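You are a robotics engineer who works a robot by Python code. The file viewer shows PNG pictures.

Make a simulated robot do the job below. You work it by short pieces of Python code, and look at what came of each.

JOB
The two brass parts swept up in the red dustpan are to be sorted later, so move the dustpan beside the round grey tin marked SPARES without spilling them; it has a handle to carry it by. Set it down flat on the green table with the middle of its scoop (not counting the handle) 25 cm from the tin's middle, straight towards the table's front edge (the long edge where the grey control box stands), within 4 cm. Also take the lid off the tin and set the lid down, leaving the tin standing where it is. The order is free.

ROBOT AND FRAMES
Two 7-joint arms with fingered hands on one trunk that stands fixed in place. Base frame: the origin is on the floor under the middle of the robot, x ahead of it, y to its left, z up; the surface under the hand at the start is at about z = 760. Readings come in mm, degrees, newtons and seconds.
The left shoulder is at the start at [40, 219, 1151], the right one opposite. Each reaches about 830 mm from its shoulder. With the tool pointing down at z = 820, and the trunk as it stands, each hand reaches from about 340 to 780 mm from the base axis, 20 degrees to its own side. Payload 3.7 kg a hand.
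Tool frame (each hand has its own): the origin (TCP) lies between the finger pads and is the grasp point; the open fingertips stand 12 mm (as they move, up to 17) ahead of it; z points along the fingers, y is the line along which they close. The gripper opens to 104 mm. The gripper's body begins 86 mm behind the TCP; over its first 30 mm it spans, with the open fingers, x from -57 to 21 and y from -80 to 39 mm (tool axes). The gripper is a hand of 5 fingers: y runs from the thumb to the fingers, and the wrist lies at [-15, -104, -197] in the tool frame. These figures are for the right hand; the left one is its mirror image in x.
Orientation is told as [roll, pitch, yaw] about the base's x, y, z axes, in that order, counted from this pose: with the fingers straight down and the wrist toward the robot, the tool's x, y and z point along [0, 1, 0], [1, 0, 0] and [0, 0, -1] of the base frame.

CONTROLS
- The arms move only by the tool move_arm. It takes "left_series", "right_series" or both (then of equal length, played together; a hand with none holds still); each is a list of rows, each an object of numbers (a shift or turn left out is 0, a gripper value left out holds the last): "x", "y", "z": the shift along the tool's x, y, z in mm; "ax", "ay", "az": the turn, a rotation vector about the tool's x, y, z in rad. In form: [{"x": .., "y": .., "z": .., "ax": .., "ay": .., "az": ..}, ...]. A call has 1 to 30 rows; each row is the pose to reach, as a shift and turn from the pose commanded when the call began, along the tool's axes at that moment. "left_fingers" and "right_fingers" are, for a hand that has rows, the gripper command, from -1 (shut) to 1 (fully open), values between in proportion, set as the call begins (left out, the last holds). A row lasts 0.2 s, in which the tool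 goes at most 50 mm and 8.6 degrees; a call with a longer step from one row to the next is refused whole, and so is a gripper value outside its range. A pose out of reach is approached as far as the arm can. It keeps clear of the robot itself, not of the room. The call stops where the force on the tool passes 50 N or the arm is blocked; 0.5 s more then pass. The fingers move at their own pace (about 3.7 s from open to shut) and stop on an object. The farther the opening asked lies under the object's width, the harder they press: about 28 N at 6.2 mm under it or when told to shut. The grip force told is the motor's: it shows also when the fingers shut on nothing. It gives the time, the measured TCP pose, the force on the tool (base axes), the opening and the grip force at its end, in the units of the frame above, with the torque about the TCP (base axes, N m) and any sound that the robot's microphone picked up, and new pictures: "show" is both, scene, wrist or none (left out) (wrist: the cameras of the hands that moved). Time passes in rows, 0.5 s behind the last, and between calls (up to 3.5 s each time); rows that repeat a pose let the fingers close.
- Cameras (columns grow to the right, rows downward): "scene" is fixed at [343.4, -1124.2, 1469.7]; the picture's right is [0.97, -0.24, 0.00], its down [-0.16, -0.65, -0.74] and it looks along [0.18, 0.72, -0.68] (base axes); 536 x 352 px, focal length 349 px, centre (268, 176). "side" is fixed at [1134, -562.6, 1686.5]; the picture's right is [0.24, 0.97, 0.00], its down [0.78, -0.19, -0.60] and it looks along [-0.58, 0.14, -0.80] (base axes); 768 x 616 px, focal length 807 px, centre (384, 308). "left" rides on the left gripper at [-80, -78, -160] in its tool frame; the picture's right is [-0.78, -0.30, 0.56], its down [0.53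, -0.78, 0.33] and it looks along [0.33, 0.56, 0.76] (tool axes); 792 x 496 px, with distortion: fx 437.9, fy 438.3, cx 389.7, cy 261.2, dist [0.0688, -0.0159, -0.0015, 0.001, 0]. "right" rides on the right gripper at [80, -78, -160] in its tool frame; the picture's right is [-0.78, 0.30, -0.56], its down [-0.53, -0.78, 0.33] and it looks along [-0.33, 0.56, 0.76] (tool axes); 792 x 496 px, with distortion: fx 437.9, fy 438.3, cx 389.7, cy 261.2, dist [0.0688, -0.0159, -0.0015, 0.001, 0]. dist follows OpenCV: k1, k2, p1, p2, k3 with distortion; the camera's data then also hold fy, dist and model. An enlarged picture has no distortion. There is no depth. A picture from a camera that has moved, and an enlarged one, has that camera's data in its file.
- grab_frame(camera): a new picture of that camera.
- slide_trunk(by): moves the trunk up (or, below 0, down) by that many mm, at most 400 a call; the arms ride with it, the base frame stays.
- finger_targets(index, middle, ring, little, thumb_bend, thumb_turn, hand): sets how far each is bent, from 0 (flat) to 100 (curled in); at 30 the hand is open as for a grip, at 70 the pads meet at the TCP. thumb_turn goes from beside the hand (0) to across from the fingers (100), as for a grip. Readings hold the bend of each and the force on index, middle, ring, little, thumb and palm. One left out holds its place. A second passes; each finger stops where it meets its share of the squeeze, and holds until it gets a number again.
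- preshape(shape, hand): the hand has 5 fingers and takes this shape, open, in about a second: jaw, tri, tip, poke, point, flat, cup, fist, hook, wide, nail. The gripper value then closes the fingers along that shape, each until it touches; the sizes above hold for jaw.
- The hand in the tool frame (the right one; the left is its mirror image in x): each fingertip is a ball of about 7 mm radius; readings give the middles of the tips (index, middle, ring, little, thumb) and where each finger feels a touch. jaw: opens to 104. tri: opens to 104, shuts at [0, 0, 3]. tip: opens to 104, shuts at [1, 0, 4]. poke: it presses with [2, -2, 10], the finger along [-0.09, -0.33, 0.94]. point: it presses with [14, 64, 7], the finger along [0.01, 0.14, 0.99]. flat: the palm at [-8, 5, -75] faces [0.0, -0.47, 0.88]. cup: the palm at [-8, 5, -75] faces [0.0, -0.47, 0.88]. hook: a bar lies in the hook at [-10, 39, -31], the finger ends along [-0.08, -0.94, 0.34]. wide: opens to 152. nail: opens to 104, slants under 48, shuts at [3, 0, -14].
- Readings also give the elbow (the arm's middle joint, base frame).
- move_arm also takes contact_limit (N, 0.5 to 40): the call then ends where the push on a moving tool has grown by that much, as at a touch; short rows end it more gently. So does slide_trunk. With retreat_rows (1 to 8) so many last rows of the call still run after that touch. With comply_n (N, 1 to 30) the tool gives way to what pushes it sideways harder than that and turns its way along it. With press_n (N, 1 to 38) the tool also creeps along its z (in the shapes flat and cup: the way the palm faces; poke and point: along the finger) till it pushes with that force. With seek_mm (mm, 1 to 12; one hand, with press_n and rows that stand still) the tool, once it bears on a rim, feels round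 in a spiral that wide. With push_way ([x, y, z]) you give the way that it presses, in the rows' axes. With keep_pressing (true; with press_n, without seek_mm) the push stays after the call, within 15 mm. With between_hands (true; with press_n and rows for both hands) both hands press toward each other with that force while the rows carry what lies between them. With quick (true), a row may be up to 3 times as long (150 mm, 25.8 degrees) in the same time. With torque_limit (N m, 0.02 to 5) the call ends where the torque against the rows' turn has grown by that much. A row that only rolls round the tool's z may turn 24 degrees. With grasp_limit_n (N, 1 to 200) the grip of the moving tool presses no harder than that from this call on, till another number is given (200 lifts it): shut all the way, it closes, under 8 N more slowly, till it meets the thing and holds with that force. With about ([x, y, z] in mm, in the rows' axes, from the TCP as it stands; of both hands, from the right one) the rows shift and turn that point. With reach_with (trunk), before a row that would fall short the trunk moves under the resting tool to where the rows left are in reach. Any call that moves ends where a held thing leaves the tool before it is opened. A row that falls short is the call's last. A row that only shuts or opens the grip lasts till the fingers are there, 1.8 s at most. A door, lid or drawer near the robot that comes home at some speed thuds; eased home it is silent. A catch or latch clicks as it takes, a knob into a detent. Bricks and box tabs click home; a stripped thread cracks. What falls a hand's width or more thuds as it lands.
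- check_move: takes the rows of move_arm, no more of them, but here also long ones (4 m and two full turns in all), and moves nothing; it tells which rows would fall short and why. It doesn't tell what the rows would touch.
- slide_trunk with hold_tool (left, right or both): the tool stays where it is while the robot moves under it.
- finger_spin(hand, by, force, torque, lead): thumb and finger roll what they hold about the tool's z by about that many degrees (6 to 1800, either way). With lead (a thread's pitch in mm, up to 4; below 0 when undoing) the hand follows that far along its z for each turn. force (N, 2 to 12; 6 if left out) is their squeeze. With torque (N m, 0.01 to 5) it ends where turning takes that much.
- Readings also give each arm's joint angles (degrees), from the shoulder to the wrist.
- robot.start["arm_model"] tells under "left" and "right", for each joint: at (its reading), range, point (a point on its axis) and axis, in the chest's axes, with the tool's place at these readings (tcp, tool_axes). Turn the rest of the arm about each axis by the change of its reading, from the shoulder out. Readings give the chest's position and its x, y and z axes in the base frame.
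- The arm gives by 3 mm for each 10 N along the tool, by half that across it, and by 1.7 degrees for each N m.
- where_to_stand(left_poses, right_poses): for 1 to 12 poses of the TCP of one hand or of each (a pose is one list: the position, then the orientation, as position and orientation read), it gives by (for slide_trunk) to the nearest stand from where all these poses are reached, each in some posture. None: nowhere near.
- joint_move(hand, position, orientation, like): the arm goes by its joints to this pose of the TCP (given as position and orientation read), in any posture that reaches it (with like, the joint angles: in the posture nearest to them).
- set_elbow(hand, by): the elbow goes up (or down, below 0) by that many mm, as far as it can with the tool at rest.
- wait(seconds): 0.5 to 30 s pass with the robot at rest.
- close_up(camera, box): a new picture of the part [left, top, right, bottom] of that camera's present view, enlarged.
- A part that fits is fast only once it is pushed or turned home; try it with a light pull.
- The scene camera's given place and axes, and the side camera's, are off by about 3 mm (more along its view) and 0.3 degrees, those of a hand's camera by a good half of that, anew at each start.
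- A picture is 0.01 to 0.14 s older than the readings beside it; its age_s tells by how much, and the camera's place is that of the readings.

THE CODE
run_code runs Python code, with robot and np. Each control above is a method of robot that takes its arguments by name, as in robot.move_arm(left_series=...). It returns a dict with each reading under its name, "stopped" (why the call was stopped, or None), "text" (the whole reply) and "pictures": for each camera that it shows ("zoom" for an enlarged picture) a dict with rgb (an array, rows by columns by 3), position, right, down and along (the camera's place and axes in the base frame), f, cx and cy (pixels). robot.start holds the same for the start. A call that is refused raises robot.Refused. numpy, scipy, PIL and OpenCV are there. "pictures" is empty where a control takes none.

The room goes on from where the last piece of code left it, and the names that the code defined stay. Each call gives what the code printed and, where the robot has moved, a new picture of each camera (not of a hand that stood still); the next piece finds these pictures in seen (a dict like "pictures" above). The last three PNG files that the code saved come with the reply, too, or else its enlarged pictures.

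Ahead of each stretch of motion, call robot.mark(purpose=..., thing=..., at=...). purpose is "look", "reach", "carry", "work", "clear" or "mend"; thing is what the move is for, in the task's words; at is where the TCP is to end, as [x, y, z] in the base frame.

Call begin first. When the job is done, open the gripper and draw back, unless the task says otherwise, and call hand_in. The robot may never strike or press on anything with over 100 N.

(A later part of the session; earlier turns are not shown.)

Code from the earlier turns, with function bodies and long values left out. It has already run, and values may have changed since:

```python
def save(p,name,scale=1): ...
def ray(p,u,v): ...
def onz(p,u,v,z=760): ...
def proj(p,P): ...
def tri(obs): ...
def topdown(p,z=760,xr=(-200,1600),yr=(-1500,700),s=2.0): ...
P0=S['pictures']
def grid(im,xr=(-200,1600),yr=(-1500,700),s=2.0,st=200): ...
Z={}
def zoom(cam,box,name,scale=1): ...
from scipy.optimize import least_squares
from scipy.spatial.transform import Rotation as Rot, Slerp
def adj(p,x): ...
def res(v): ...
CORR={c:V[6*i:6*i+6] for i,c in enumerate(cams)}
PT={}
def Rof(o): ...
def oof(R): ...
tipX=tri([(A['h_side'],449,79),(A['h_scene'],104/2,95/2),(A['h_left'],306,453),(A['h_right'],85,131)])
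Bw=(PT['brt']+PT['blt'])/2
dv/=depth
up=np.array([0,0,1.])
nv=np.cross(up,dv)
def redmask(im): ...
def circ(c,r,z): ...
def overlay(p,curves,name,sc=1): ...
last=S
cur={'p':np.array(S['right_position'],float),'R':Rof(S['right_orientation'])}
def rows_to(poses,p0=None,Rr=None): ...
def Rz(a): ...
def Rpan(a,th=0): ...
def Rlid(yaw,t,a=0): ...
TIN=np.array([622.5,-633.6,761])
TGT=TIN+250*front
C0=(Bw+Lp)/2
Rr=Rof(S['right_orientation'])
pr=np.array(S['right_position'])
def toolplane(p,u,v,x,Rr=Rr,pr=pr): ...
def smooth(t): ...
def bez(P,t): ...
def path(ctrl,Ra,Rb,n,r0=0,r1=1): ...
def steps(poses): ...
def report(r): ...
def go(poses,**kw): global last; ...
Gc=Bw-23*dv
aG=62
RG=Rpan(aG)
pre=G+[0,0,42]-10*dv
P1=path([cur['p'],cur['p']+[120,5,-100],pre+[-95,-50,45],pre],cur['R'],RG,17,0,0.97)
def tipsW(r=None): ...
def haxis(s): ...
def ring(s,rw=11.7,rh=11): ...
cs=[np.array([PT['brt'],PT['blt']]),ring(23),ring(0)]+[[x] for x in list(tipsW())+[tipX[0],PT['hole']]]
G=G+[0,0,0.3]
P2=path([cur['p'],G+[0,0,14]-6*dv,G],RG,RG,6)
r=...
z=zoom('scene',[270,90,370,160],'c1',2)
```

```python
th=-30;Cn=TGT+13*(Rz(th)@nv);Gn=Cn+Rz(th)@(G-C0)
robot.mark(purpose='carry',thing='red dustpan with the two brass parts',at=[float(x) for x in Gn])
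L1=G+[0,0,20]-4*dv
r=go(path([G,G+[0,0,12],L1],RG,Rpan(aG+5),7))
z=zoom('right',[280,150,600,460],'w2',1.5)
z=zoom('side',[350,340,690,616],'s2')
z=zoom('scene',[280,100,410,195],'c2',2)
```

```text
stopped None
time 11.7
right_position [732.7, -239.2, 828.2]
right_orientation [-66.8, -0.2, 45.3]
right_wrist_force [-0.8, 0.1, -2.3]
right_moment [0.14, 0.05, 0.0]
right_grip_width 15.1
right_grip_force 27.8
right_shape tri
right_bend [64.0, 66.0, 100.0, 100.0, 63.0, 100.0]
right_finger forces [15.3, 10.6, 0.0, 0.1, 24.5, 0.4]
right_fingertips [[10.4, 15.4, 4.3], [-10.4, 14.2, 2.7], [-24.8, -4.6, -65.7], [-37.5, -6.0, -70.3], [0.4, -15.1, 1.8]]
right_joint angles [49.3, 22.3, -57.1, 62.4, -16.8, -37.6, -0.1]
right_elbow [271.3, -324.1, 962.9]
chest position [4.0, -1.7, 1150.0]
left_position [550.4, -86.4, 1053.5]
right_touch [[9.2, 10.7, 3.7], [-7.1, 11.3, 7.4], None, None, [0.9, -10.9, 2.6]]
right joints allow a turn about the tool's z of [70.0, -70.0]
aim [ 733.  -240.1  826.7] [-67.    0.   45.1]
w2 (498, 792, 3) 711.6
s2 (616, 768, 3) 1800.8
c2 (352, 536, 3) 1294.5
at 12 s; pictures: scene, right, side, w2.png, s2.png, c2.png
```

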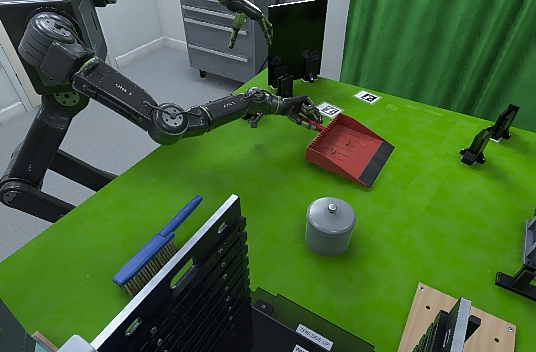

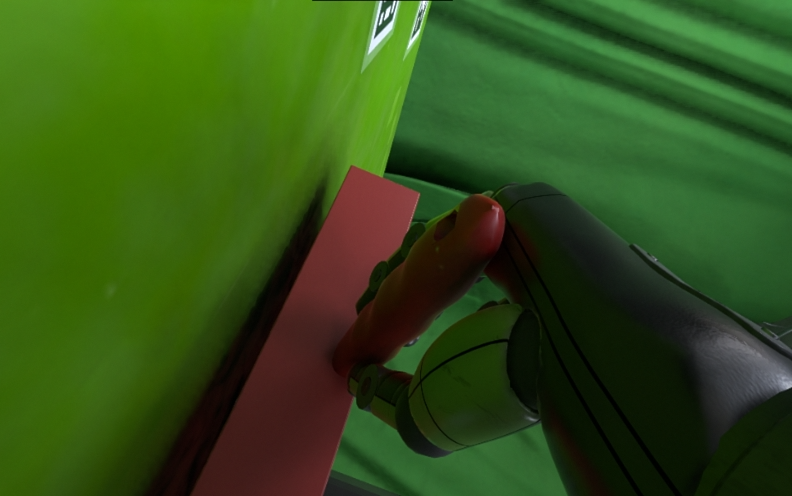

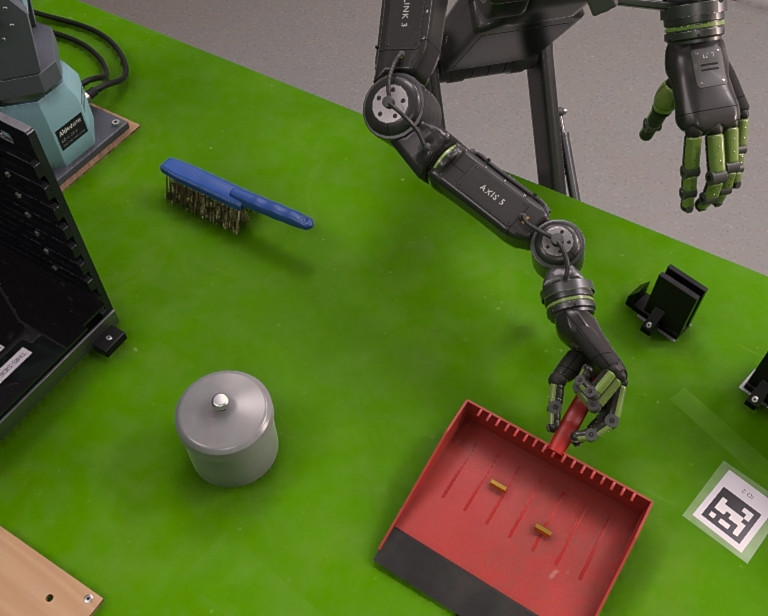

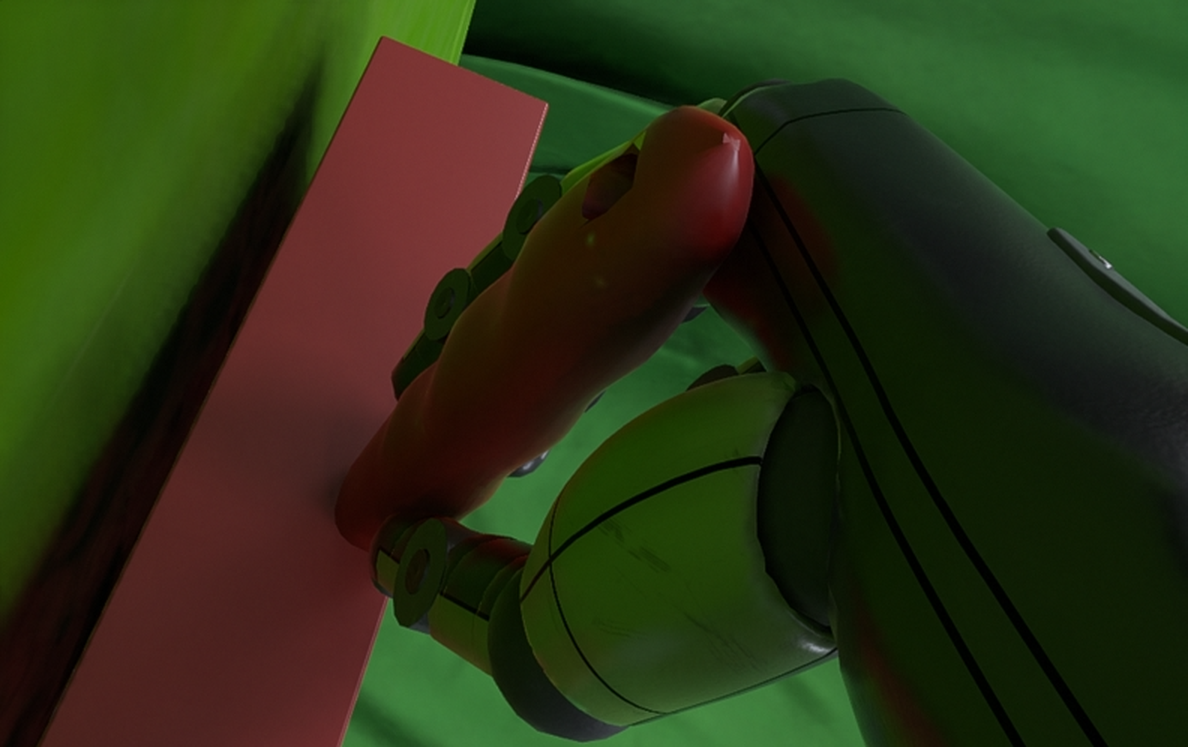

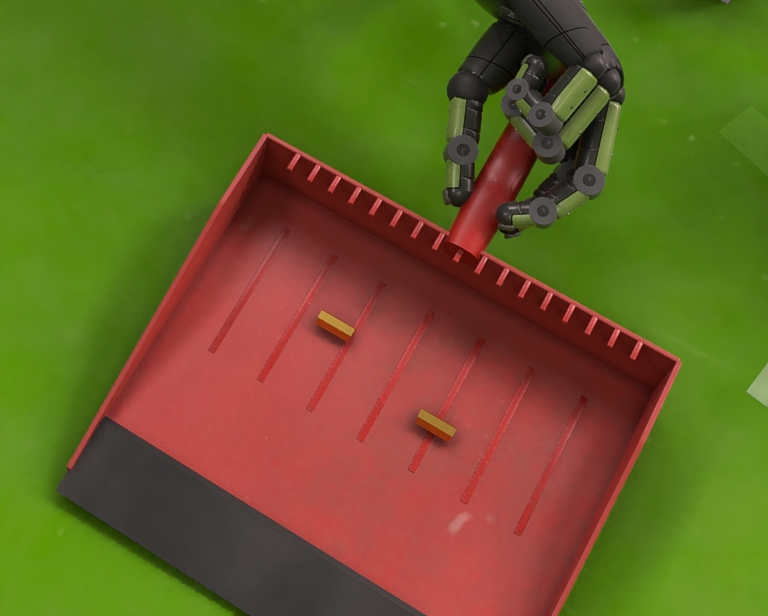

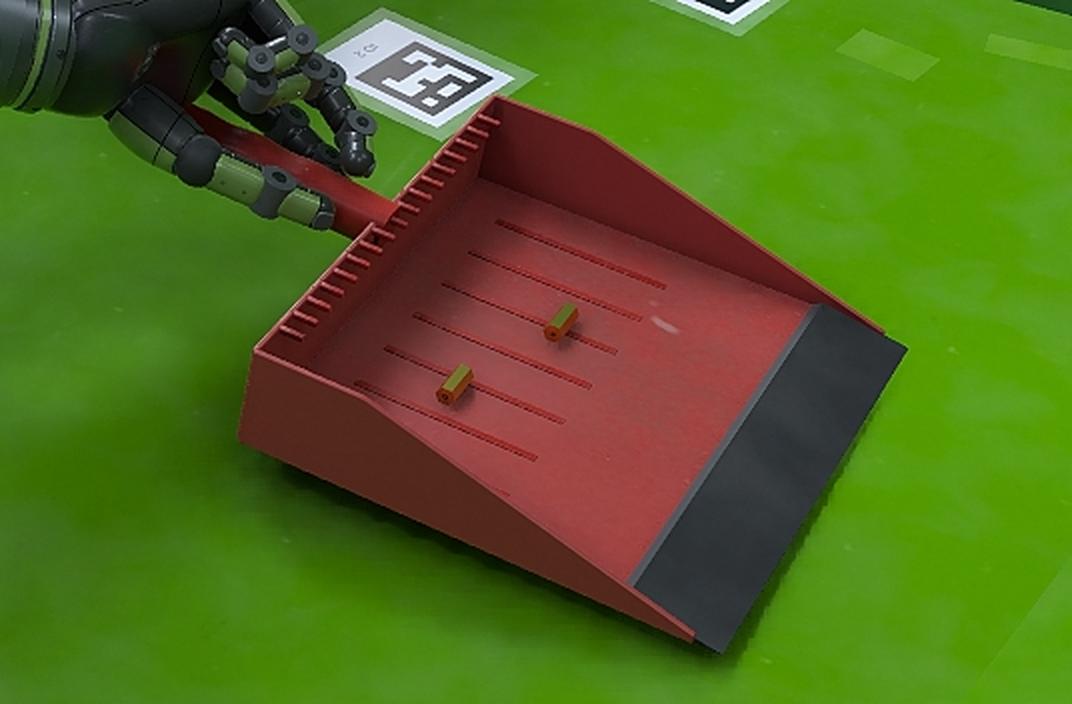

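```python
F0=np.stack([dv,nv,up],1)
M={k:F0.T@(PT[k]-C0) for k in ['brt','blt','brb','lipr','lipl','brass1','brass2']}
def fitpan(obs,c,Rg):
    def f(q):
        R=Rg@Rot.from_rotvec(q[3:]).as_matrix();r=[]
        for p,k,u,v in obs:
            o,d=ray(p,u,v);r+=list(np.cross(d,q[:3]+R@M[k]-o))
        return r
    s=least_squares(f,np.r_[c,0,0,0],x_scale=[1,1,1,.01,.01,.01]);R=Rg@Rot.from_rotvec(s.x[3:]).as_matrix()
    print('centre',s.x[:3],'roll,pitch(lip down +),yaw',Rot.from_matrix(R).as_euler('xyz',degrees=True),'res',np.abs(s.fun).max().round(2))
    print('corners',[s.x[:3]+R@[a,b,0] for a,b in[(-107,-121),(-107,121),(107,-121),(107,121)]])
    return s.x[:3],R
s2=adj(Z['s2'],CORR['side']);c2=adj(Z['c2'],CORR['scene'])
c,Rp=fitpan([(s2,'brt',266,135),(s2,'blt',680,361),(s2,'lipr',58,489),(c2,'brt',254/2,349/2),(c2,'blt',495/2,97/2),(c2,'brb',238/2,441/2),(c2,'lipr',723/2,655/2),(c2,'lipl',908/2,348/2)],C0,F0)
print(tri([(s2,336,326),(c2,455/2,385/2)]),c+Rp@M['brass1']);print(tri([(s2,436,425),(c2,562/2,323/2)]),c+Rp@M['brass2'])
Tc=cur['R'].T@(c-cur['p']);TR=cur['R'].T@Rp
def handfor(c,R): 
    Rh=R@TR.T;return c-Rh@Tc,Rh
```

```text
centre [ 821.6 -335.8  771.3] roll,pitch(lip down +),yaw [ -1.5   3.7 -46.3] res 0.86
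corners [array([ 660.5, -342.5,  781.3]), array([ 835. , -174.9,  775.1]), array([ 808.2, -496.7,  767.5]), array([ 982.7, -329.2,  761.3])]
(array([ 761.5, -330.6,  782.6]), [0.2, 0.2]) [ 761.4 -330.8  783. ]
(array([ 826. , -297.1,  779.9]), [0.3, 0.3]) [ 825.9 -297.2  779.8]
at 12 s; pictures: none, as the robot has not moved
```

```python
def Rp_(yaw,pitch=0,roll=0): return Rot.from_euler('xyz',[roll,pitch,yaw],degrees=True).as_matrix()
BR=[PT['btip']-nv*s for s in(8,20,40,70,110)]
def clear(c,R):
    q=R.T@(TIN+[0,0,30]-c);dt=np.hypot(max(abs(q[0])-107,0),max(abs(q[1])-121,0))-58
    db=[]
    for b in BR:
        q=R.T@(b-c);h=np.interp(q[0],[-107,-59,97],[47,47,4])
        db.append(np.linalg.norm([max(abs(q[0])-107,0),max(abs(q[1])-121,0),max(q[2]-h,0)])-10)
    return round(dt,1),round(min(db),1)
yawF=-75;lF=Rp_(yawF)[:,1];fF=Rp_(yawF)[:,0]
Cn=TGT+14*lF
mid=Cn+55*lF-6*fF+[0,0,28]
N=28;PP=[]
for i in range(1,N+1):
    t=i/N;u=smooth(t);k=smooth(min(1,i/7))
    cc=bez([c,c+[-120,15,0],mid+90*lF-10*fF,mid],u);cc[2]=c[2]+(797-c[2])*k+(mid[2]-797)*smooth(max(0,(t-.5)/.5))
    R=Rp_(-46.3+(yawF+46.3)*smooth(min(1,t/0.92)),3.7-6.2*k,-1.5*(1-k));PP.append((cc,R))
P3=[handfor(*x) for x in PP]
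for (cc,R),(p,Rh) in list(zip(PP,P3))[::3]: print(cc,clear(cc,R),p,oof(Rh),'cam',p+Rh@[80,-78,-160],'wrist',p+Rh@[-15,-104,-197])
print(steps(P3),clear(Cn,Rp_(yawF)),Cn)
print(robot.check_move(right_series=rows_to(P3+[handfor(Cn,Rp_(yawF))]))['text'])
```

```text
[ 820.2 -335.6  772.7] (np.float64(170.1), np.float64(350.6)) [ 731.6 -239.4  827.3] [-67.4  -0.   45. ] cam [ 550.3 -168.3  815. ] wrist [ 533.6 -188.4  916.9]
[ 801.8 -334.2  786.9] (np.float64(154.3), np.float64(334.6)) [ 713.6 -233.5  833.6] [-70.8  -0.8  43.2] cam [ 535.5 -157.4  809.6] wrist [ 513.  -173.5  911.1]
[ 766.4 -335.1  797. ] (np.float64(123.2), np.float64(306.3)) [ 682.7 -228.3  838. ] [-73.2  -1.3  39.9] cam [ 510.3 -142.8  805.7] wrist [ 483.4 -154.8  906.7]
[ 720.5 -343.1  797. ] (np.float64(87.8), np.float64(270.5)) [ 645.3 -230.1  838. ] [-73.2  -1.3  35.5] cam [ 480.  -131.6  805.7] wrist [ 452.2 -141.5  906.7]
[ 670.2 -359.2  797. ] (np.float64(63.7), np.float64(226.5)) [ 604.9 -240.2  838. ] [-73.2  -1.3  30.6] cam [ 448.7 -127.8  805.7] wrist [ 420.2 -135.3  906.7]
[ 620.9 -380.6  796.6] (np.float64(65.9), np.float64(176.8)) [ 566.  -256.4  837.5] [-73.2  -1.3  25.7] cam [ 420.  -131.1  805.3] wrist [ 391.  -136.1  906.3]
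[ 577.2 -402.   794.7] (np.float64(67.9), np.float64(130.0)) [ 531.9 -274.   835.7] [-73.2  -1.3  21.3] cam [ 395.8 -138.   803.4] wrist [ 366.5 -140.8  904.4]
[ 542.6 -418.8  792.1] (np.float64(63.4), np.float64(92.6)) [ 504.7 -288.5  833.1] [-73.2  -1.3  18.1] cam [ 376.5 -145.   800.9] wrist [ 347.  -146.1  901.9]
[ 520.  -428.8  789.9] (np.float64(59.2), np.float64(68.6)) [ 485.7 -297.5  830.9] [-73.2  -1.3  16.5] cam [ 361.5 -150.5  798.7] wrist [ 332.  -150.9  899.7]
[ 511.9 -432.1  789. ] (np.float64(58.1), np.float64(60.0)) [ 477.7 -300.8  830. ] [-73.2  -1.3  16.4] cam [ 353.7 -153.6  797.7] wrist [ 324.2 -153.9  898.7]
(np.float64(14.195554232811315), np.float64(1.6689015002524372)) (np.float64(52.3), np.float64(28.7)) [ 460.3 -452.1  761. ]
every row is in reach
right fingertips at the last pose, as now bent (base frame): [[441.0, -316.0, 799.0], [441.0, -322.0, 818.0], [406.0, -270.0, 854.0], [404.0, -270.0, 867.0], [412.0, -325.0, 807.0]]
at 12 s; pictures: scene, side
```

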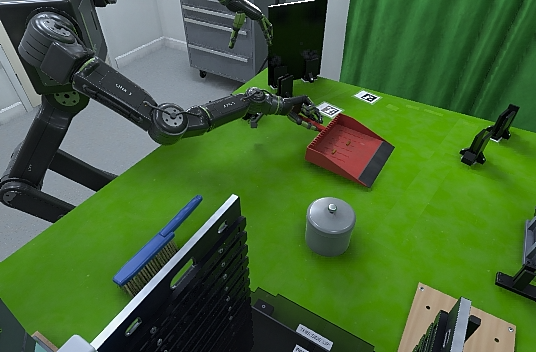

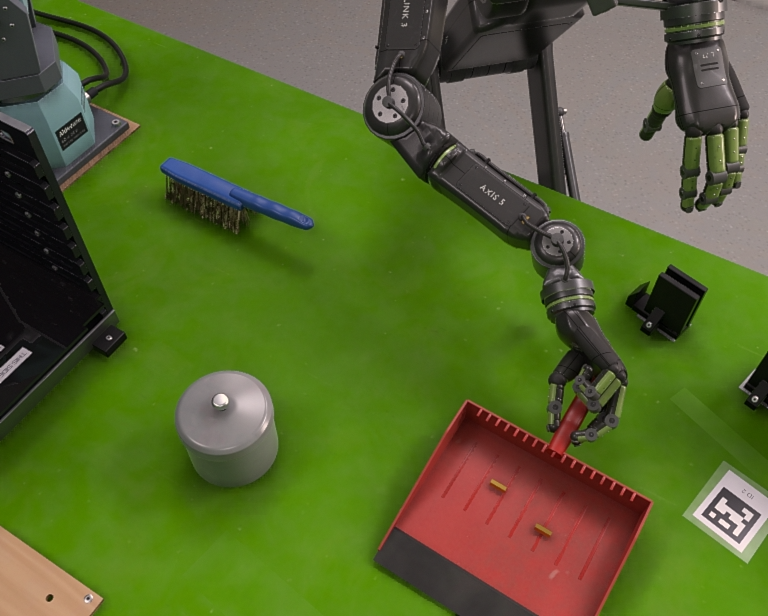

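```python
N=24;PP=[]
for i in range(1,N+1):
    t=i/N;u=smooth(t);k=smooth(min(1,i/6))
    cc=bez([c,c+[-120,15,0],mid+90*lF-10*fF,mid],u);cc[2]=c[2]+(796-c[2])*k+(mid[2]-796)*smooth(max(0,(t-.5)/.5))
    R=Rp_(-46.3+(yawF+46.3)*smooth(min(1,t/0.92)),3.7-6.2*k,-1.5*(1-k));PP.append((cc,R))
P3=[handfor(*x) for x in PP]
r=go(P3)
z=zoom('side',[200,130,560,420],'s3')
z=zoom('scene',[170,110,340,240],'c3',2)
```

```text
stopped None
time 17.0
right_position [476.3, -296.4, 832.0]
right_orientation [-72.9, -1.5, 16.4]
right_wrist_force [0.7, -0.3, -0.5]
right_moment [0.21, 0.0, 0.04]
right_grip_width 9.3
right_grip_force 28.0
right_shape tri
right_bend [61.0, 74.0, 100.0, 100.0, 65.0, 100.0]
right_finger forces [21.5, 2.7, 0.0, 0.0, 21.5, 2.1]
right_fingertips [[8.5, 17.5, 4.6], [-9.7, -0.4, -3.1], [-24.8, -4.6, -65.7], [-37.5, -6.0, -70.3], [-0.4, -11.0, 1.5]]
right_joint angles [19.5, 33.9, -52.6, 110.8, -41.6, -90.7, 7.5]
right_elbow [140.6, -385.4, 897.6]
chest position [1.7, -1.9, 1149.2]
left_position [550.3, -86.4, 1053.5]
right_touch [[7.9, 14.0, 5.7], [-3.9, -4.0, 0.0], None, None, [-0.2, -7.5, 2.0]]
right joints allow a turn about the tool's z of [130.0, -180.0]
aim [ 477.7 -300.8  830. ] [-73.2  -1.3  16.4]
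s3 (616, 768, 3) 1713.8
c3 (352, 536, 3) 946.0
at 17 s; pictures: scene, right, side, s3.png, c3.png
```

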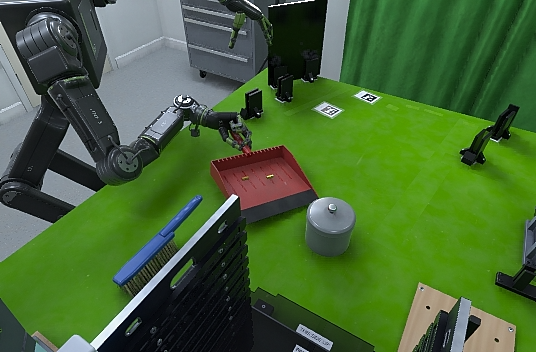

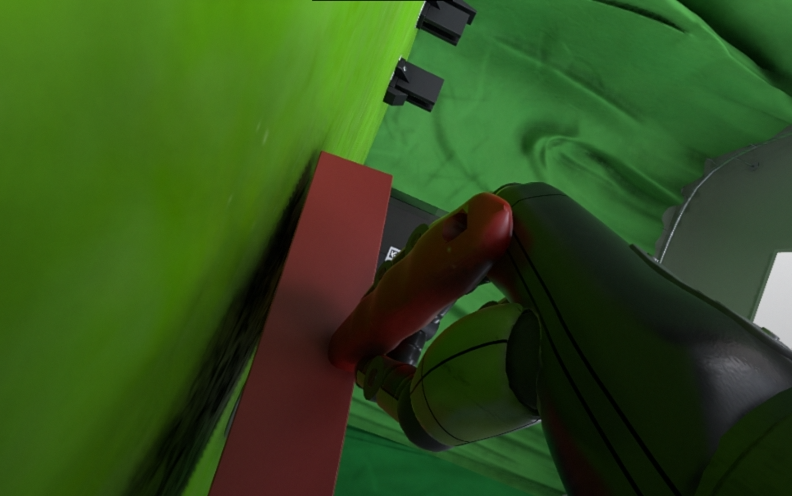

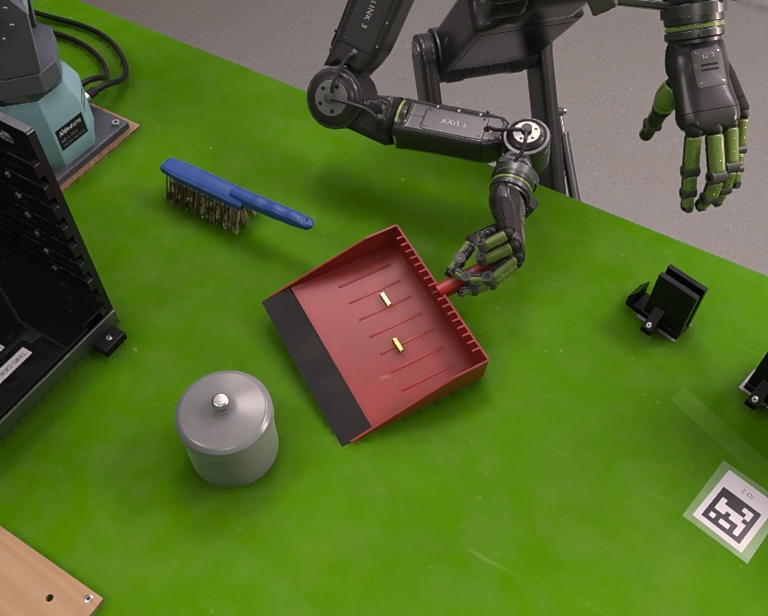

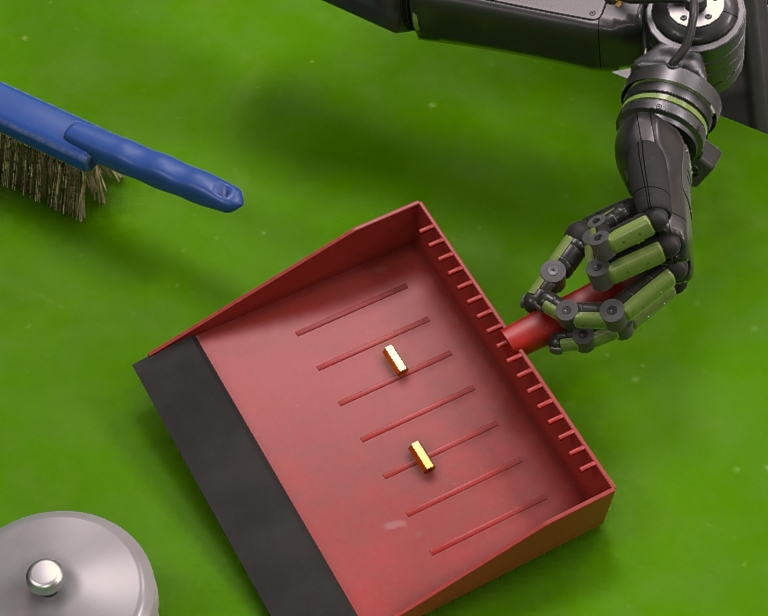

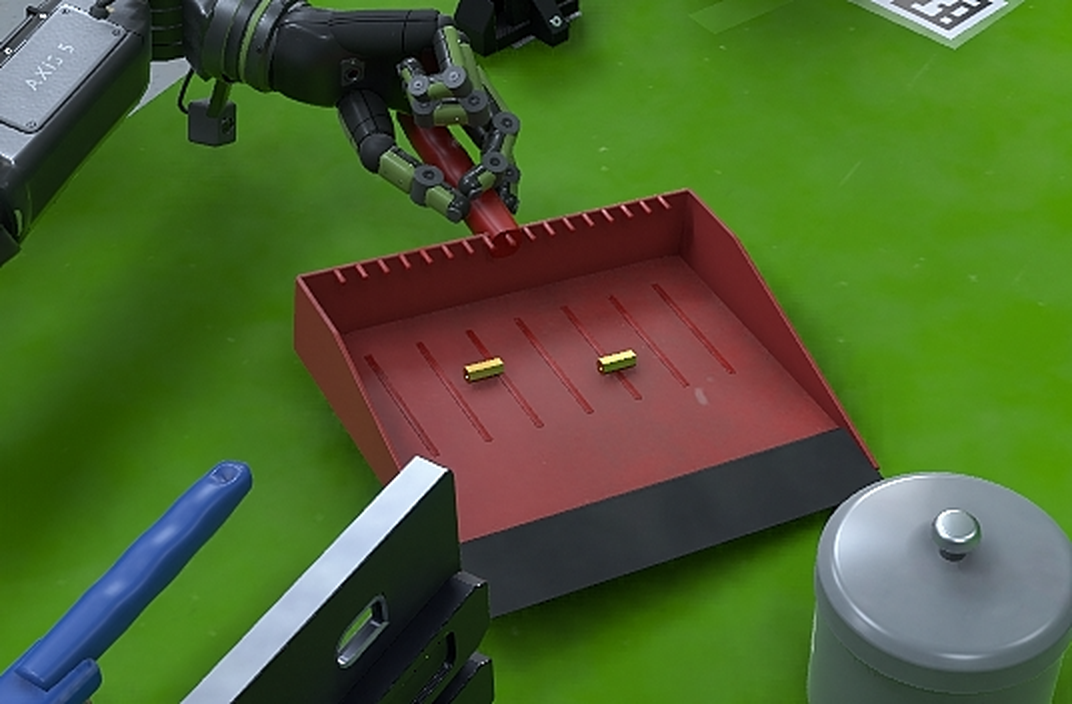

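```python
s3=adj(Z['s3'],CORR['side']);c3=adj(Z['c3'],CORR['scene']);sd=adj(seen['side'],CORR['side'])
c,Rp=fitpan([(s3,'brt',419,202),(s3,'blt',615,489),(s3,'lipr',133,365),(sd,'lipl',342.5,446),(c3,'brt',298/2,277/2),(c3,'blt',688/2,190/2),(c3,'brb',294/2,347/2)],mid,Rp_(yawF))
print(tri([(s3,395,360),(c3,483/2,369/2)]),c+Rp@M['brass1']);print(tri([(s3,422,457),(c3,617/2,361/2)]),c+Rp@M['brass2'])
Tc=cur['R'].T@(c-cur['p']);TR=cur['R'].T@Rp
print('handle pt in tool',cur['R'].T@(c+Rp@(F0.T@(Gc-C0))-cur['p']))
camc=cur['p']+cur['R']@[80,-78,-160];print(camc,proj(c3,camc)*2,proj(s3,camc))
print('cam body',tri([(s3,703,160),(c3,211/2,122/2)]))
for pitch in[0,2,4]:
    p,Rh=handfor(Cn+[0,0,107*np.sin(np.radians(pitch))],Rp_(yawF,pitch));print(pitch,p,oof(Rh),'cam',p+Rh@[80,-78,-160],'wrist',p+Rh@[-15,-104,-197])
z=zoom('scene',[165,105,255,165],'c4',2)
```

```text
centre [ 511.2 -430.5  781.1] roll,pitch(lip down +),yaw [ -7.6   0.3 -74.1] res 1.58
corners [array([ 366.6, -360.6,  797.7]), array([ 597.2, -294.6,  765.5]), array([ 425.3, -566.4,  796.7]), array([ 655.9, -500.4,  764.5])]
(array([ 461.1, -397.1,  794.6]), [0.2, 0.2]) [ 461.3 -397.1  794.3]
(array([ 534.2, -397.4,  784.8]), [0.0, 0.0]) [ 533.5 -397.7  784.8]
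handle pt in tool [3.3 2.4 5.3]
[ 353.7 -153.6  797.7] [[231.9 131.3]] [[689.7 177.3]]
cam body (array([ 341.6, -139.7,  798.2]), [1.2, 1.2])
0 [ 422.6 -323.3  809.3] [-73.6  -9.   15.5] cam [ 305.9 -173.   766. ] wrist [ 263.6 -175.8  862.3]
2 [ 423.1 -325.   817.7] [-71.6  -9.   15.2] cam [ 306.  -173.4  780.5] wrist [ 264.6 -179.4  877. ]
4 [ 423.6 -326.9  826. ] [-69.5  -9.   14.9] cam [ 306.2 -174.1  795. ] wrist [ 265.6 -183.4  891.7]
c4 (352, 536, 3) 2049.6
at 17 s; pictures: c4.png
```

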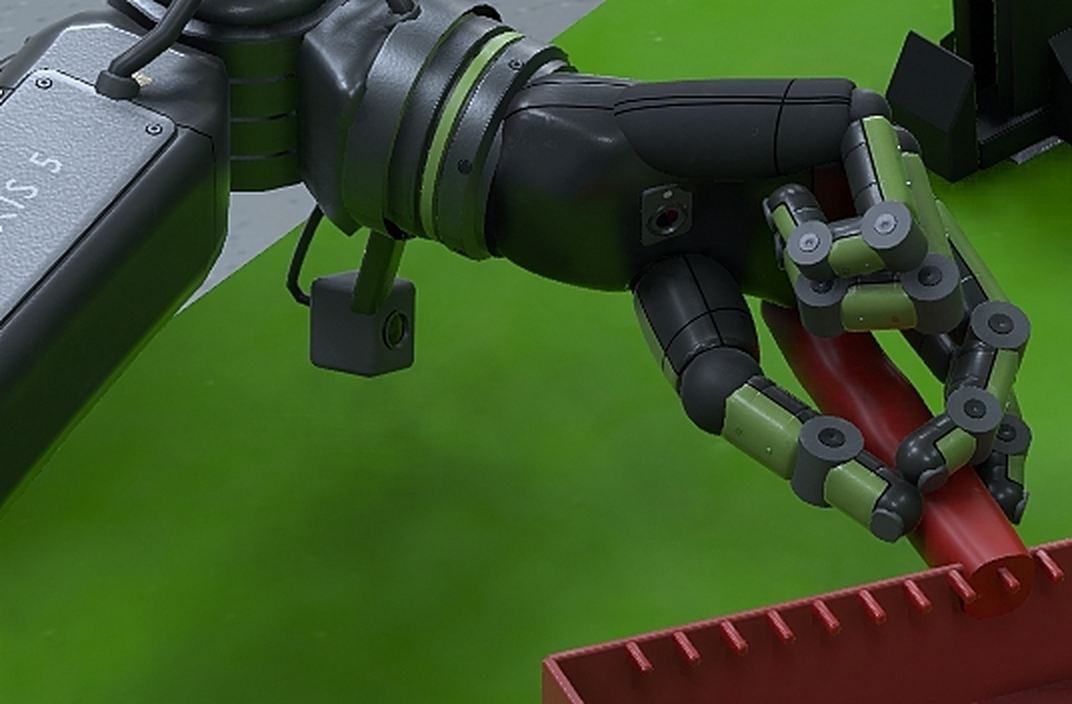

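```python
Hm=F0.T@(Gc-C0);Ht=cur['R'].T@(c+Rp@Hm-cur['p']);H0=c+Rp@Hm
yawF=-74.1;HF=Cn+Rp_(yawF)@Hm;print(H0,HF)
o0=oof(cur['R']);N=16;P4=[]
for i in range(1,N+1):
    t=i/N;u=smooth(min(1,t/0.62));w=smooth(np.clip((t-0.38)/0.62,0,1));k=smooth(np.clip((t-0.45)/0.5,0,1));ro=smooth(min(1,t/0.35))
    H=H0+(HF-H0)*u;H[2]=H0[2]+2*ro*(1-w)+(HF[2]-H0[2])*w
    o=[o0[0]+(-65.5-o0[0])*k,o0[1]-4*ro+1.3*k,o0[2]]
    R=Rof(o);P4.append((H-R@Ht,R))
print([round((p+R@[85,-86,-172])[2]) for p,R in P4],steps(P4))
chk=robot.check_move(right_series=rows_to(P4))['text'];print(chk)
if chk.startswith('every'):
    robot.mark(purpose='carry',thing='red dustpan with the two brass parts',at=[float(x) for x in P4[-1][0]])
    r=go(P4)
    z=zoom('side',[200,130,560,420],'s4')
    z=zoom('scene',[160,115,330,245],'c4',2)
```

```text
[ 481.3 -304.   825.3] [ 424.7 -327.1  805. ]
[796, 795, 794, 793, 792, 792, 792, 791, 791, 792, 794, 796, 798, 799, 799, 798] (np.float64(9.180102408496548), np.float64(1.4571627142405947))
every row is in reach
right fingertips at the last pose, as now bent (base frame): [[439.0, -318.0, 803.0], [419.0, -323.0, 821.0], [399.0, -277.0, 861.0], [397.0, -278.0, 874.0], [410.0, -327.0, 810.0]]
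stopped None
time 20.3
right_position [419.0, -322.5, 813.2]
right_orientation [-65.7, -4.3, 16.3]
right_wrist_force [-0.3, 0.7, 3.3]
right_moment [-0.03, -0.24, -0.02]
right_grip_width 8.0
right_grip_force 27.6
right_shape tri
right_bend [60.0, 74.0, 100.0, 100.0, 65.0, 100.0]
right_finger forces [23.3, 0.1, 0.1, 0.1, 23.8, 0.1]
right_fingertips [[9.7, 17.7, 5.2], [-8.7, -3.2, -3.9], [-24.8, -4.6, -65.7], [-37.5, -6.0, -70.3], [3.2, -11.9, 2.3]]
right_joint angles [9.5, 43.2, -50.6, 121.2, -39.9, -90.0, 17.8]
right_elbow [91.6, -424.6, 913.0]
chest position [2.0, -1.7, 1149.7]
left_position [550.2, -85.8, 1055.6]
right_touch [[9.9, 14.4, 5.4], None, None, None, [3.1, -6.8, 1.8]]
right joints allow a turn about the tool's z of [140.0, -200.0]
aim [ 421.1 -324.5  810. ] [-65.5  -4.   16.4]
s4 (616, 768, 3) 1713.8
c4 (352, 536, 3) 946.0
at 20 s; pictures: scene, right, side, s4.png, c4.png
```

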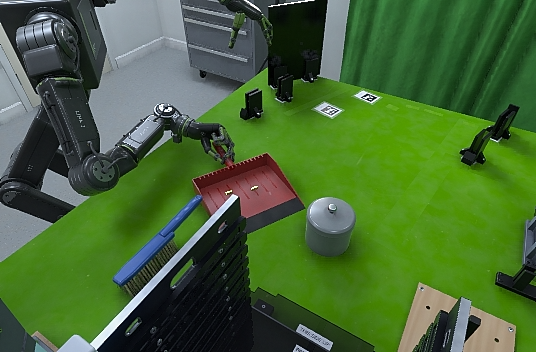

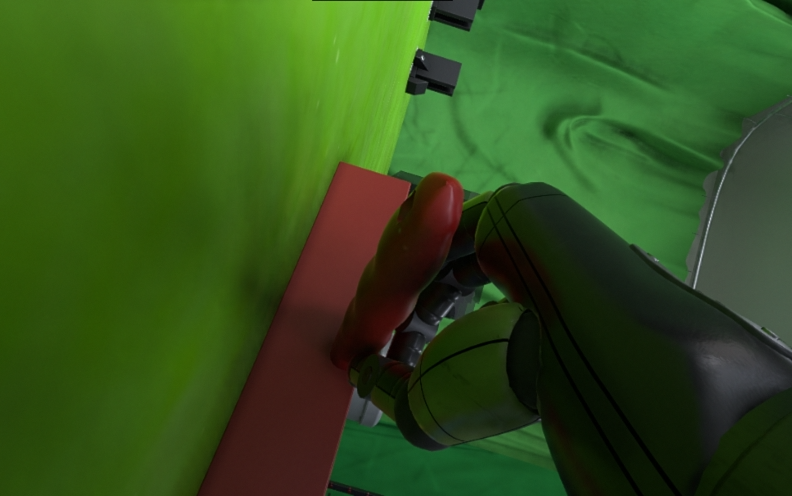

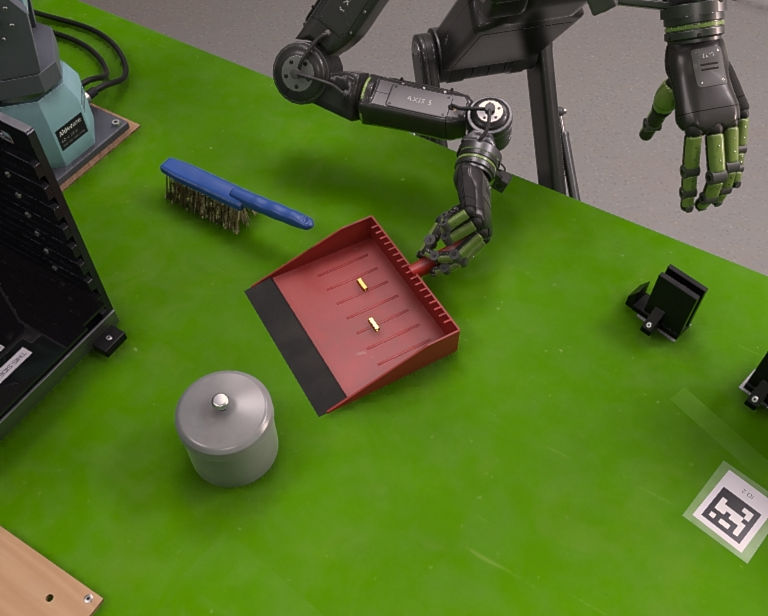

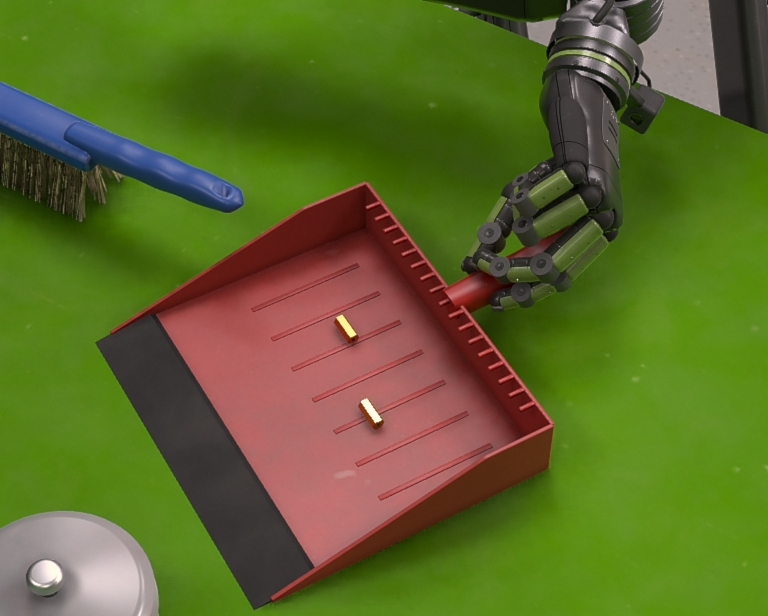

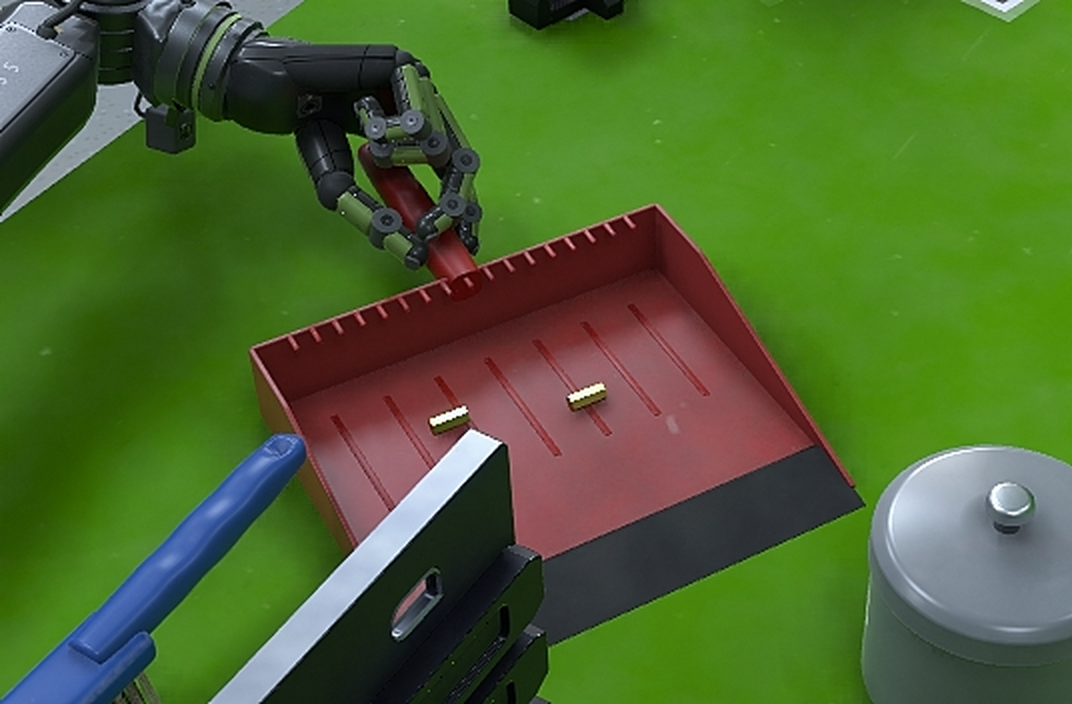

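```python
s4=adj(Z['s4'],CORR['side']);c4=adj(Z['c4'],CORR['scene'])
c,Rp=fitpan([(s4,'brt',366,183),(s4,'blt',553,426),(s4,'lipr',96,343),(s4,'lipl',254,609),(c4,'brt',251/2,349/2),(c4,'blt',657/2,205/2),(c4,'lipl',865/2,505/2)],Cn,Rp_(yawF))
print('off target',c-TGT,np.linalg.norm((c-TGT)[:2]),clear(c,Rp))
Rk=Rlid(-35,8)
Kc=np.array([622.5,-633.6,875.5]);GK=Kc-Rk@[0,0,3.2]
preK=GK+[0,0,45]-8*Rk[:,1]*[1,1,0]
upP=cur['p']+[0,0,45]-6*fF
P5=path([cur['p'],cur['p']+[0,0,110]-10*fF,cur['p']+[10,-20,170],preK+[-50,60,60],preK],cur['R'],Rk,22,0.15,1)
print(steps(P5),robot.check_move(right_series=rows_to(P5+[(GK,Rk)]))['text'])
for p,R in P5[::2]: print(p,oof(R),'wrist',p+R@[-15,-104,-197],'cam',p+R@[85,-86,-172])
```

```text
centre [ 459.3 -451.7  761.6] roll,pitch(lip down +),yaw [  0.2  -0.1 -74.1] res 1.07
corners [array([ 313.6, -382. ,  761. ]), array([ 546.4, -315.6,  761.9]), array([ 372.3, -587.7,  761.3]), array([ 605.1, -521.4,  762.2])]
off target [12.6  4.1  0.6] 13.202778887213451 (np.float64(54.8), np.float64(27.8))
(np.float64(37.6515501004727), np.float64(6.180757348632184)) every row is in reach
right fingertips at the last pose, as now bent (base frame): [[643.0, -632.0, 877.0], [613.0, -636.0, 883.0], [596.0, -644.0, 943.0], [587.0, -652.0, 948.0], [614.0, -622.0, 876.0]]
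[ 421.1 -324.3  812.7] [-65.5  -4.   16.4] wrist [ 266.1 -189.6  900.5] cam [ 284.9 -164.6  800.6]
[ 420.9 -323.3  831.6] [-65.5  -4.   16.4] wrist [ 266.  -188.6  919.4] cam [ 284.7 -163.5  819.6]
[ 422.2 -324.8  862.7] [-64.1  -4.8  15.4] wrist [ 268.9 -190.   953.1] cam [ 288.6 -162.6  854.1]
[ 428.7 -335.6  897.8] [-59.4  -7.1  11.9] wrist [ 280.7 -201.3  997.4] cam [ 304.  -166.4  901.5]
[ 444.7 -363.   929.5] [-51.9 -10.    6.1] wrist [ 304.3 -231.5 1042.9] cam [ 333.7 -186.   953.3]
[ 472.5 -409.7  951.8] [-42.2 -12.5  -1.5] wrist [ 340.5 -285.  1081.7] cam [ 378.  -228.7 1001.9]
[ 509.6 -470.5  961.8] [-31.4 -13.7 -10.1] wrist [ 385.  -357.  1108.2] cam [ 432.1 -291.9 1041.1]
[ 549.  -532.9  959.6] [-20.7 -13.3 -18.7] wrist [ 429.7 -433.8 1120.2] cam [ 486.3 -363.5 1067.2]
[ 582.4 -583.3  948.7] [-11.3 -11.7 -26.2] wrist [ 465.9 -499.3 1119.7] cam [ 530.9 -427.5 1080.1]
[ 604.3 -614.3  934.9] [ -4.3  -9.6 -31.7] wrist [ 488.8 -543.1 1112.2] cam [ 559.9 -472.  1083.2]
[ 614.4 -627.3  925.1] [ -0.5  -8.2 -34.6] wrist [ 499.  -563.8 1105.4] cam [ 573.4 -493.9 1082.3]
at 20 s; pictures: scene, side
```

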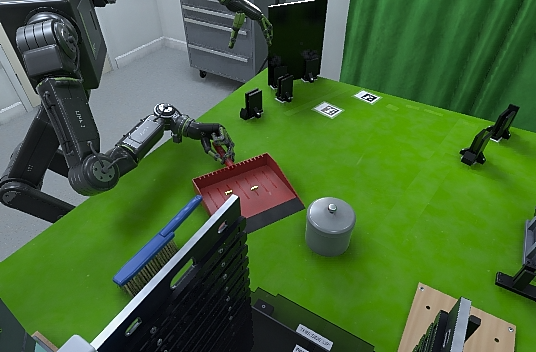

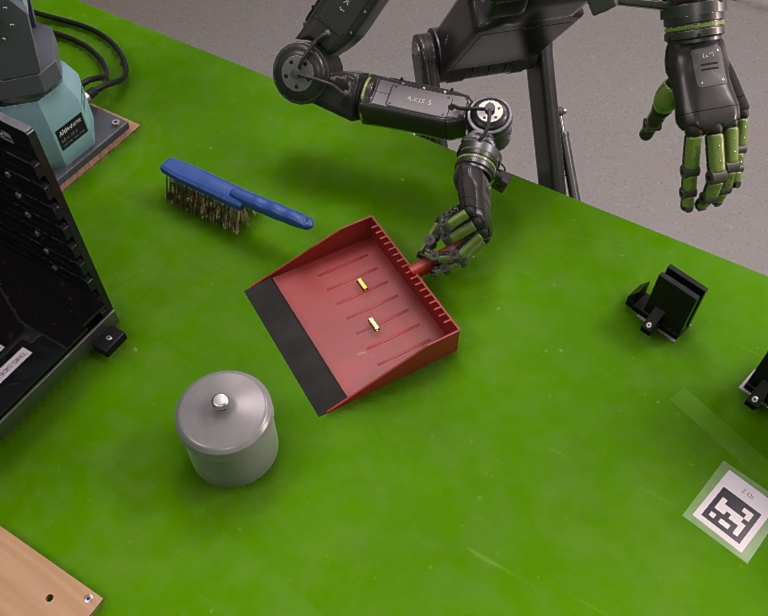

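```python
p0=cur['p'].copy();Rc=cur['R']
robot.mark(purpose='clear',thing='handle of the red dustpan',at=[float(x) for x in p0+[0,0,7]])
r=go([(p0+[0,0,h],Rc) for h in(0,0.5,2,4.5,7)],right_fingers=-0.1)
if r['stopped'] is None and max(r['right_finger forces'])<0.8 and r['right_grip_width']>32:
    Rk=Rlid(-35,6);GK=Kc-Rk@[0,0,3.2];preK=GK+[0,0,36]-5*Rk[:,1]*[1,1,0]
    P5=path([cur['p'],cur['p']+[0,0,100]-10*fF,cur['p']+[10,-20,155],preK+[-45,55,60],preK],cur['R'],Rk,20,0.15,1)
    print(steps(P5))
    robot.mark(purpose='reach',thing='knob of the lid of the tin marked SPARES',at=[float(x) for x in GK])
    r=go(P5)
    z=zoom('right',[200,200,560,496],'w5',1.5)
    z=zoom('side',[140,300,320,480],'s5')
    z=zoom('scene',[285,170,385,240],'c5',2)
```

```text
stopped None
time 23.5
right_position [418.9, -322.5, 817.5]
right_orientation [-65.2, -4.0, 16.4]
right_wrist_force [-0.1, 0.6, 0.6]
right_moment [0.01, 0.02, 0.02]
right_grip_width 47.7
right_grip_force 0.1
right_shape tri
right_bend [52.0, 52.0, 95.0, 96.0, 51.0, 100.0]
right_finger forces [0.0, 0.1, 0.0, 0.0, 0.0, 0.0]
right_fingertips [[8.4, 31.8, 4.5], [-8.1, 30.4, 3.5], [-25.3, -6.8, -55.7], [-35.8, -7.5, -62.1], [-0.2, -32.0, 3.2]]
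right_joint angles [9.7, 43.3, -50.1, 122.1, -39.0, -90.4, 16.9]
right_elbow [91.8, -426.8, 913.4]
chest position [2.5, -1.9, 1149.7]
left_position [550.6, -85.9, 1055.4]
right joints allow a turn about the tool's z of [140.0, -200.0]
aim [ 421.1 -324.5  817. ] [-65.5  -4.   16.4]
(np.float64(41.805333943641024), np.float64(6.85949958904855))
stopped None
time 28.0
right_position [618.7, -630.2, 913.7]
right_orientation [0.2, -6.0, -35.3]
right_wrist_force [0.1, -0.2, -0.3]
right_moment [-0.04, 0.01, 0.0]
right_grip_width 47.7
right_grip_force 0.3
right_shape tri
right_bend [52.0, 52.0, 95.0, 96.0, 51.0, 100.0]
right_finger forces [0.0, 0.1, 0.0, 0.1, 0.0, 0.0]
right_fingertips [[8.4, 31.8, 4.5], [-8.1, 30.4, 3.5], [-25.3, -6.8, -55.7], [-35.8, -7.5, -62.1], [-0.2, -32.0, 3.2]]
right_joint angles [58.1, 40.8, -2.8, 43.2, 18.4, -63.2, 7.7]
right_elbow [258.8, -425.3, 1040.1]
chest position [3.1, -2.5, 1148.9]
left_position [549.2, -85.3, 1054.6]
right joints allow a turn about the tool's z of [40.0, -30.0]
aim [ 618.2 -630.6  914.7] [  0.  -6. -35.]
w5 (498, 792, 3) 747.2
s5 (616, 768, 3) 2761.2
c5 (352, 536, 3) 1756.8
at 28 s; pictures: scene, right, side, w5.png, s5.png, c5.png
```

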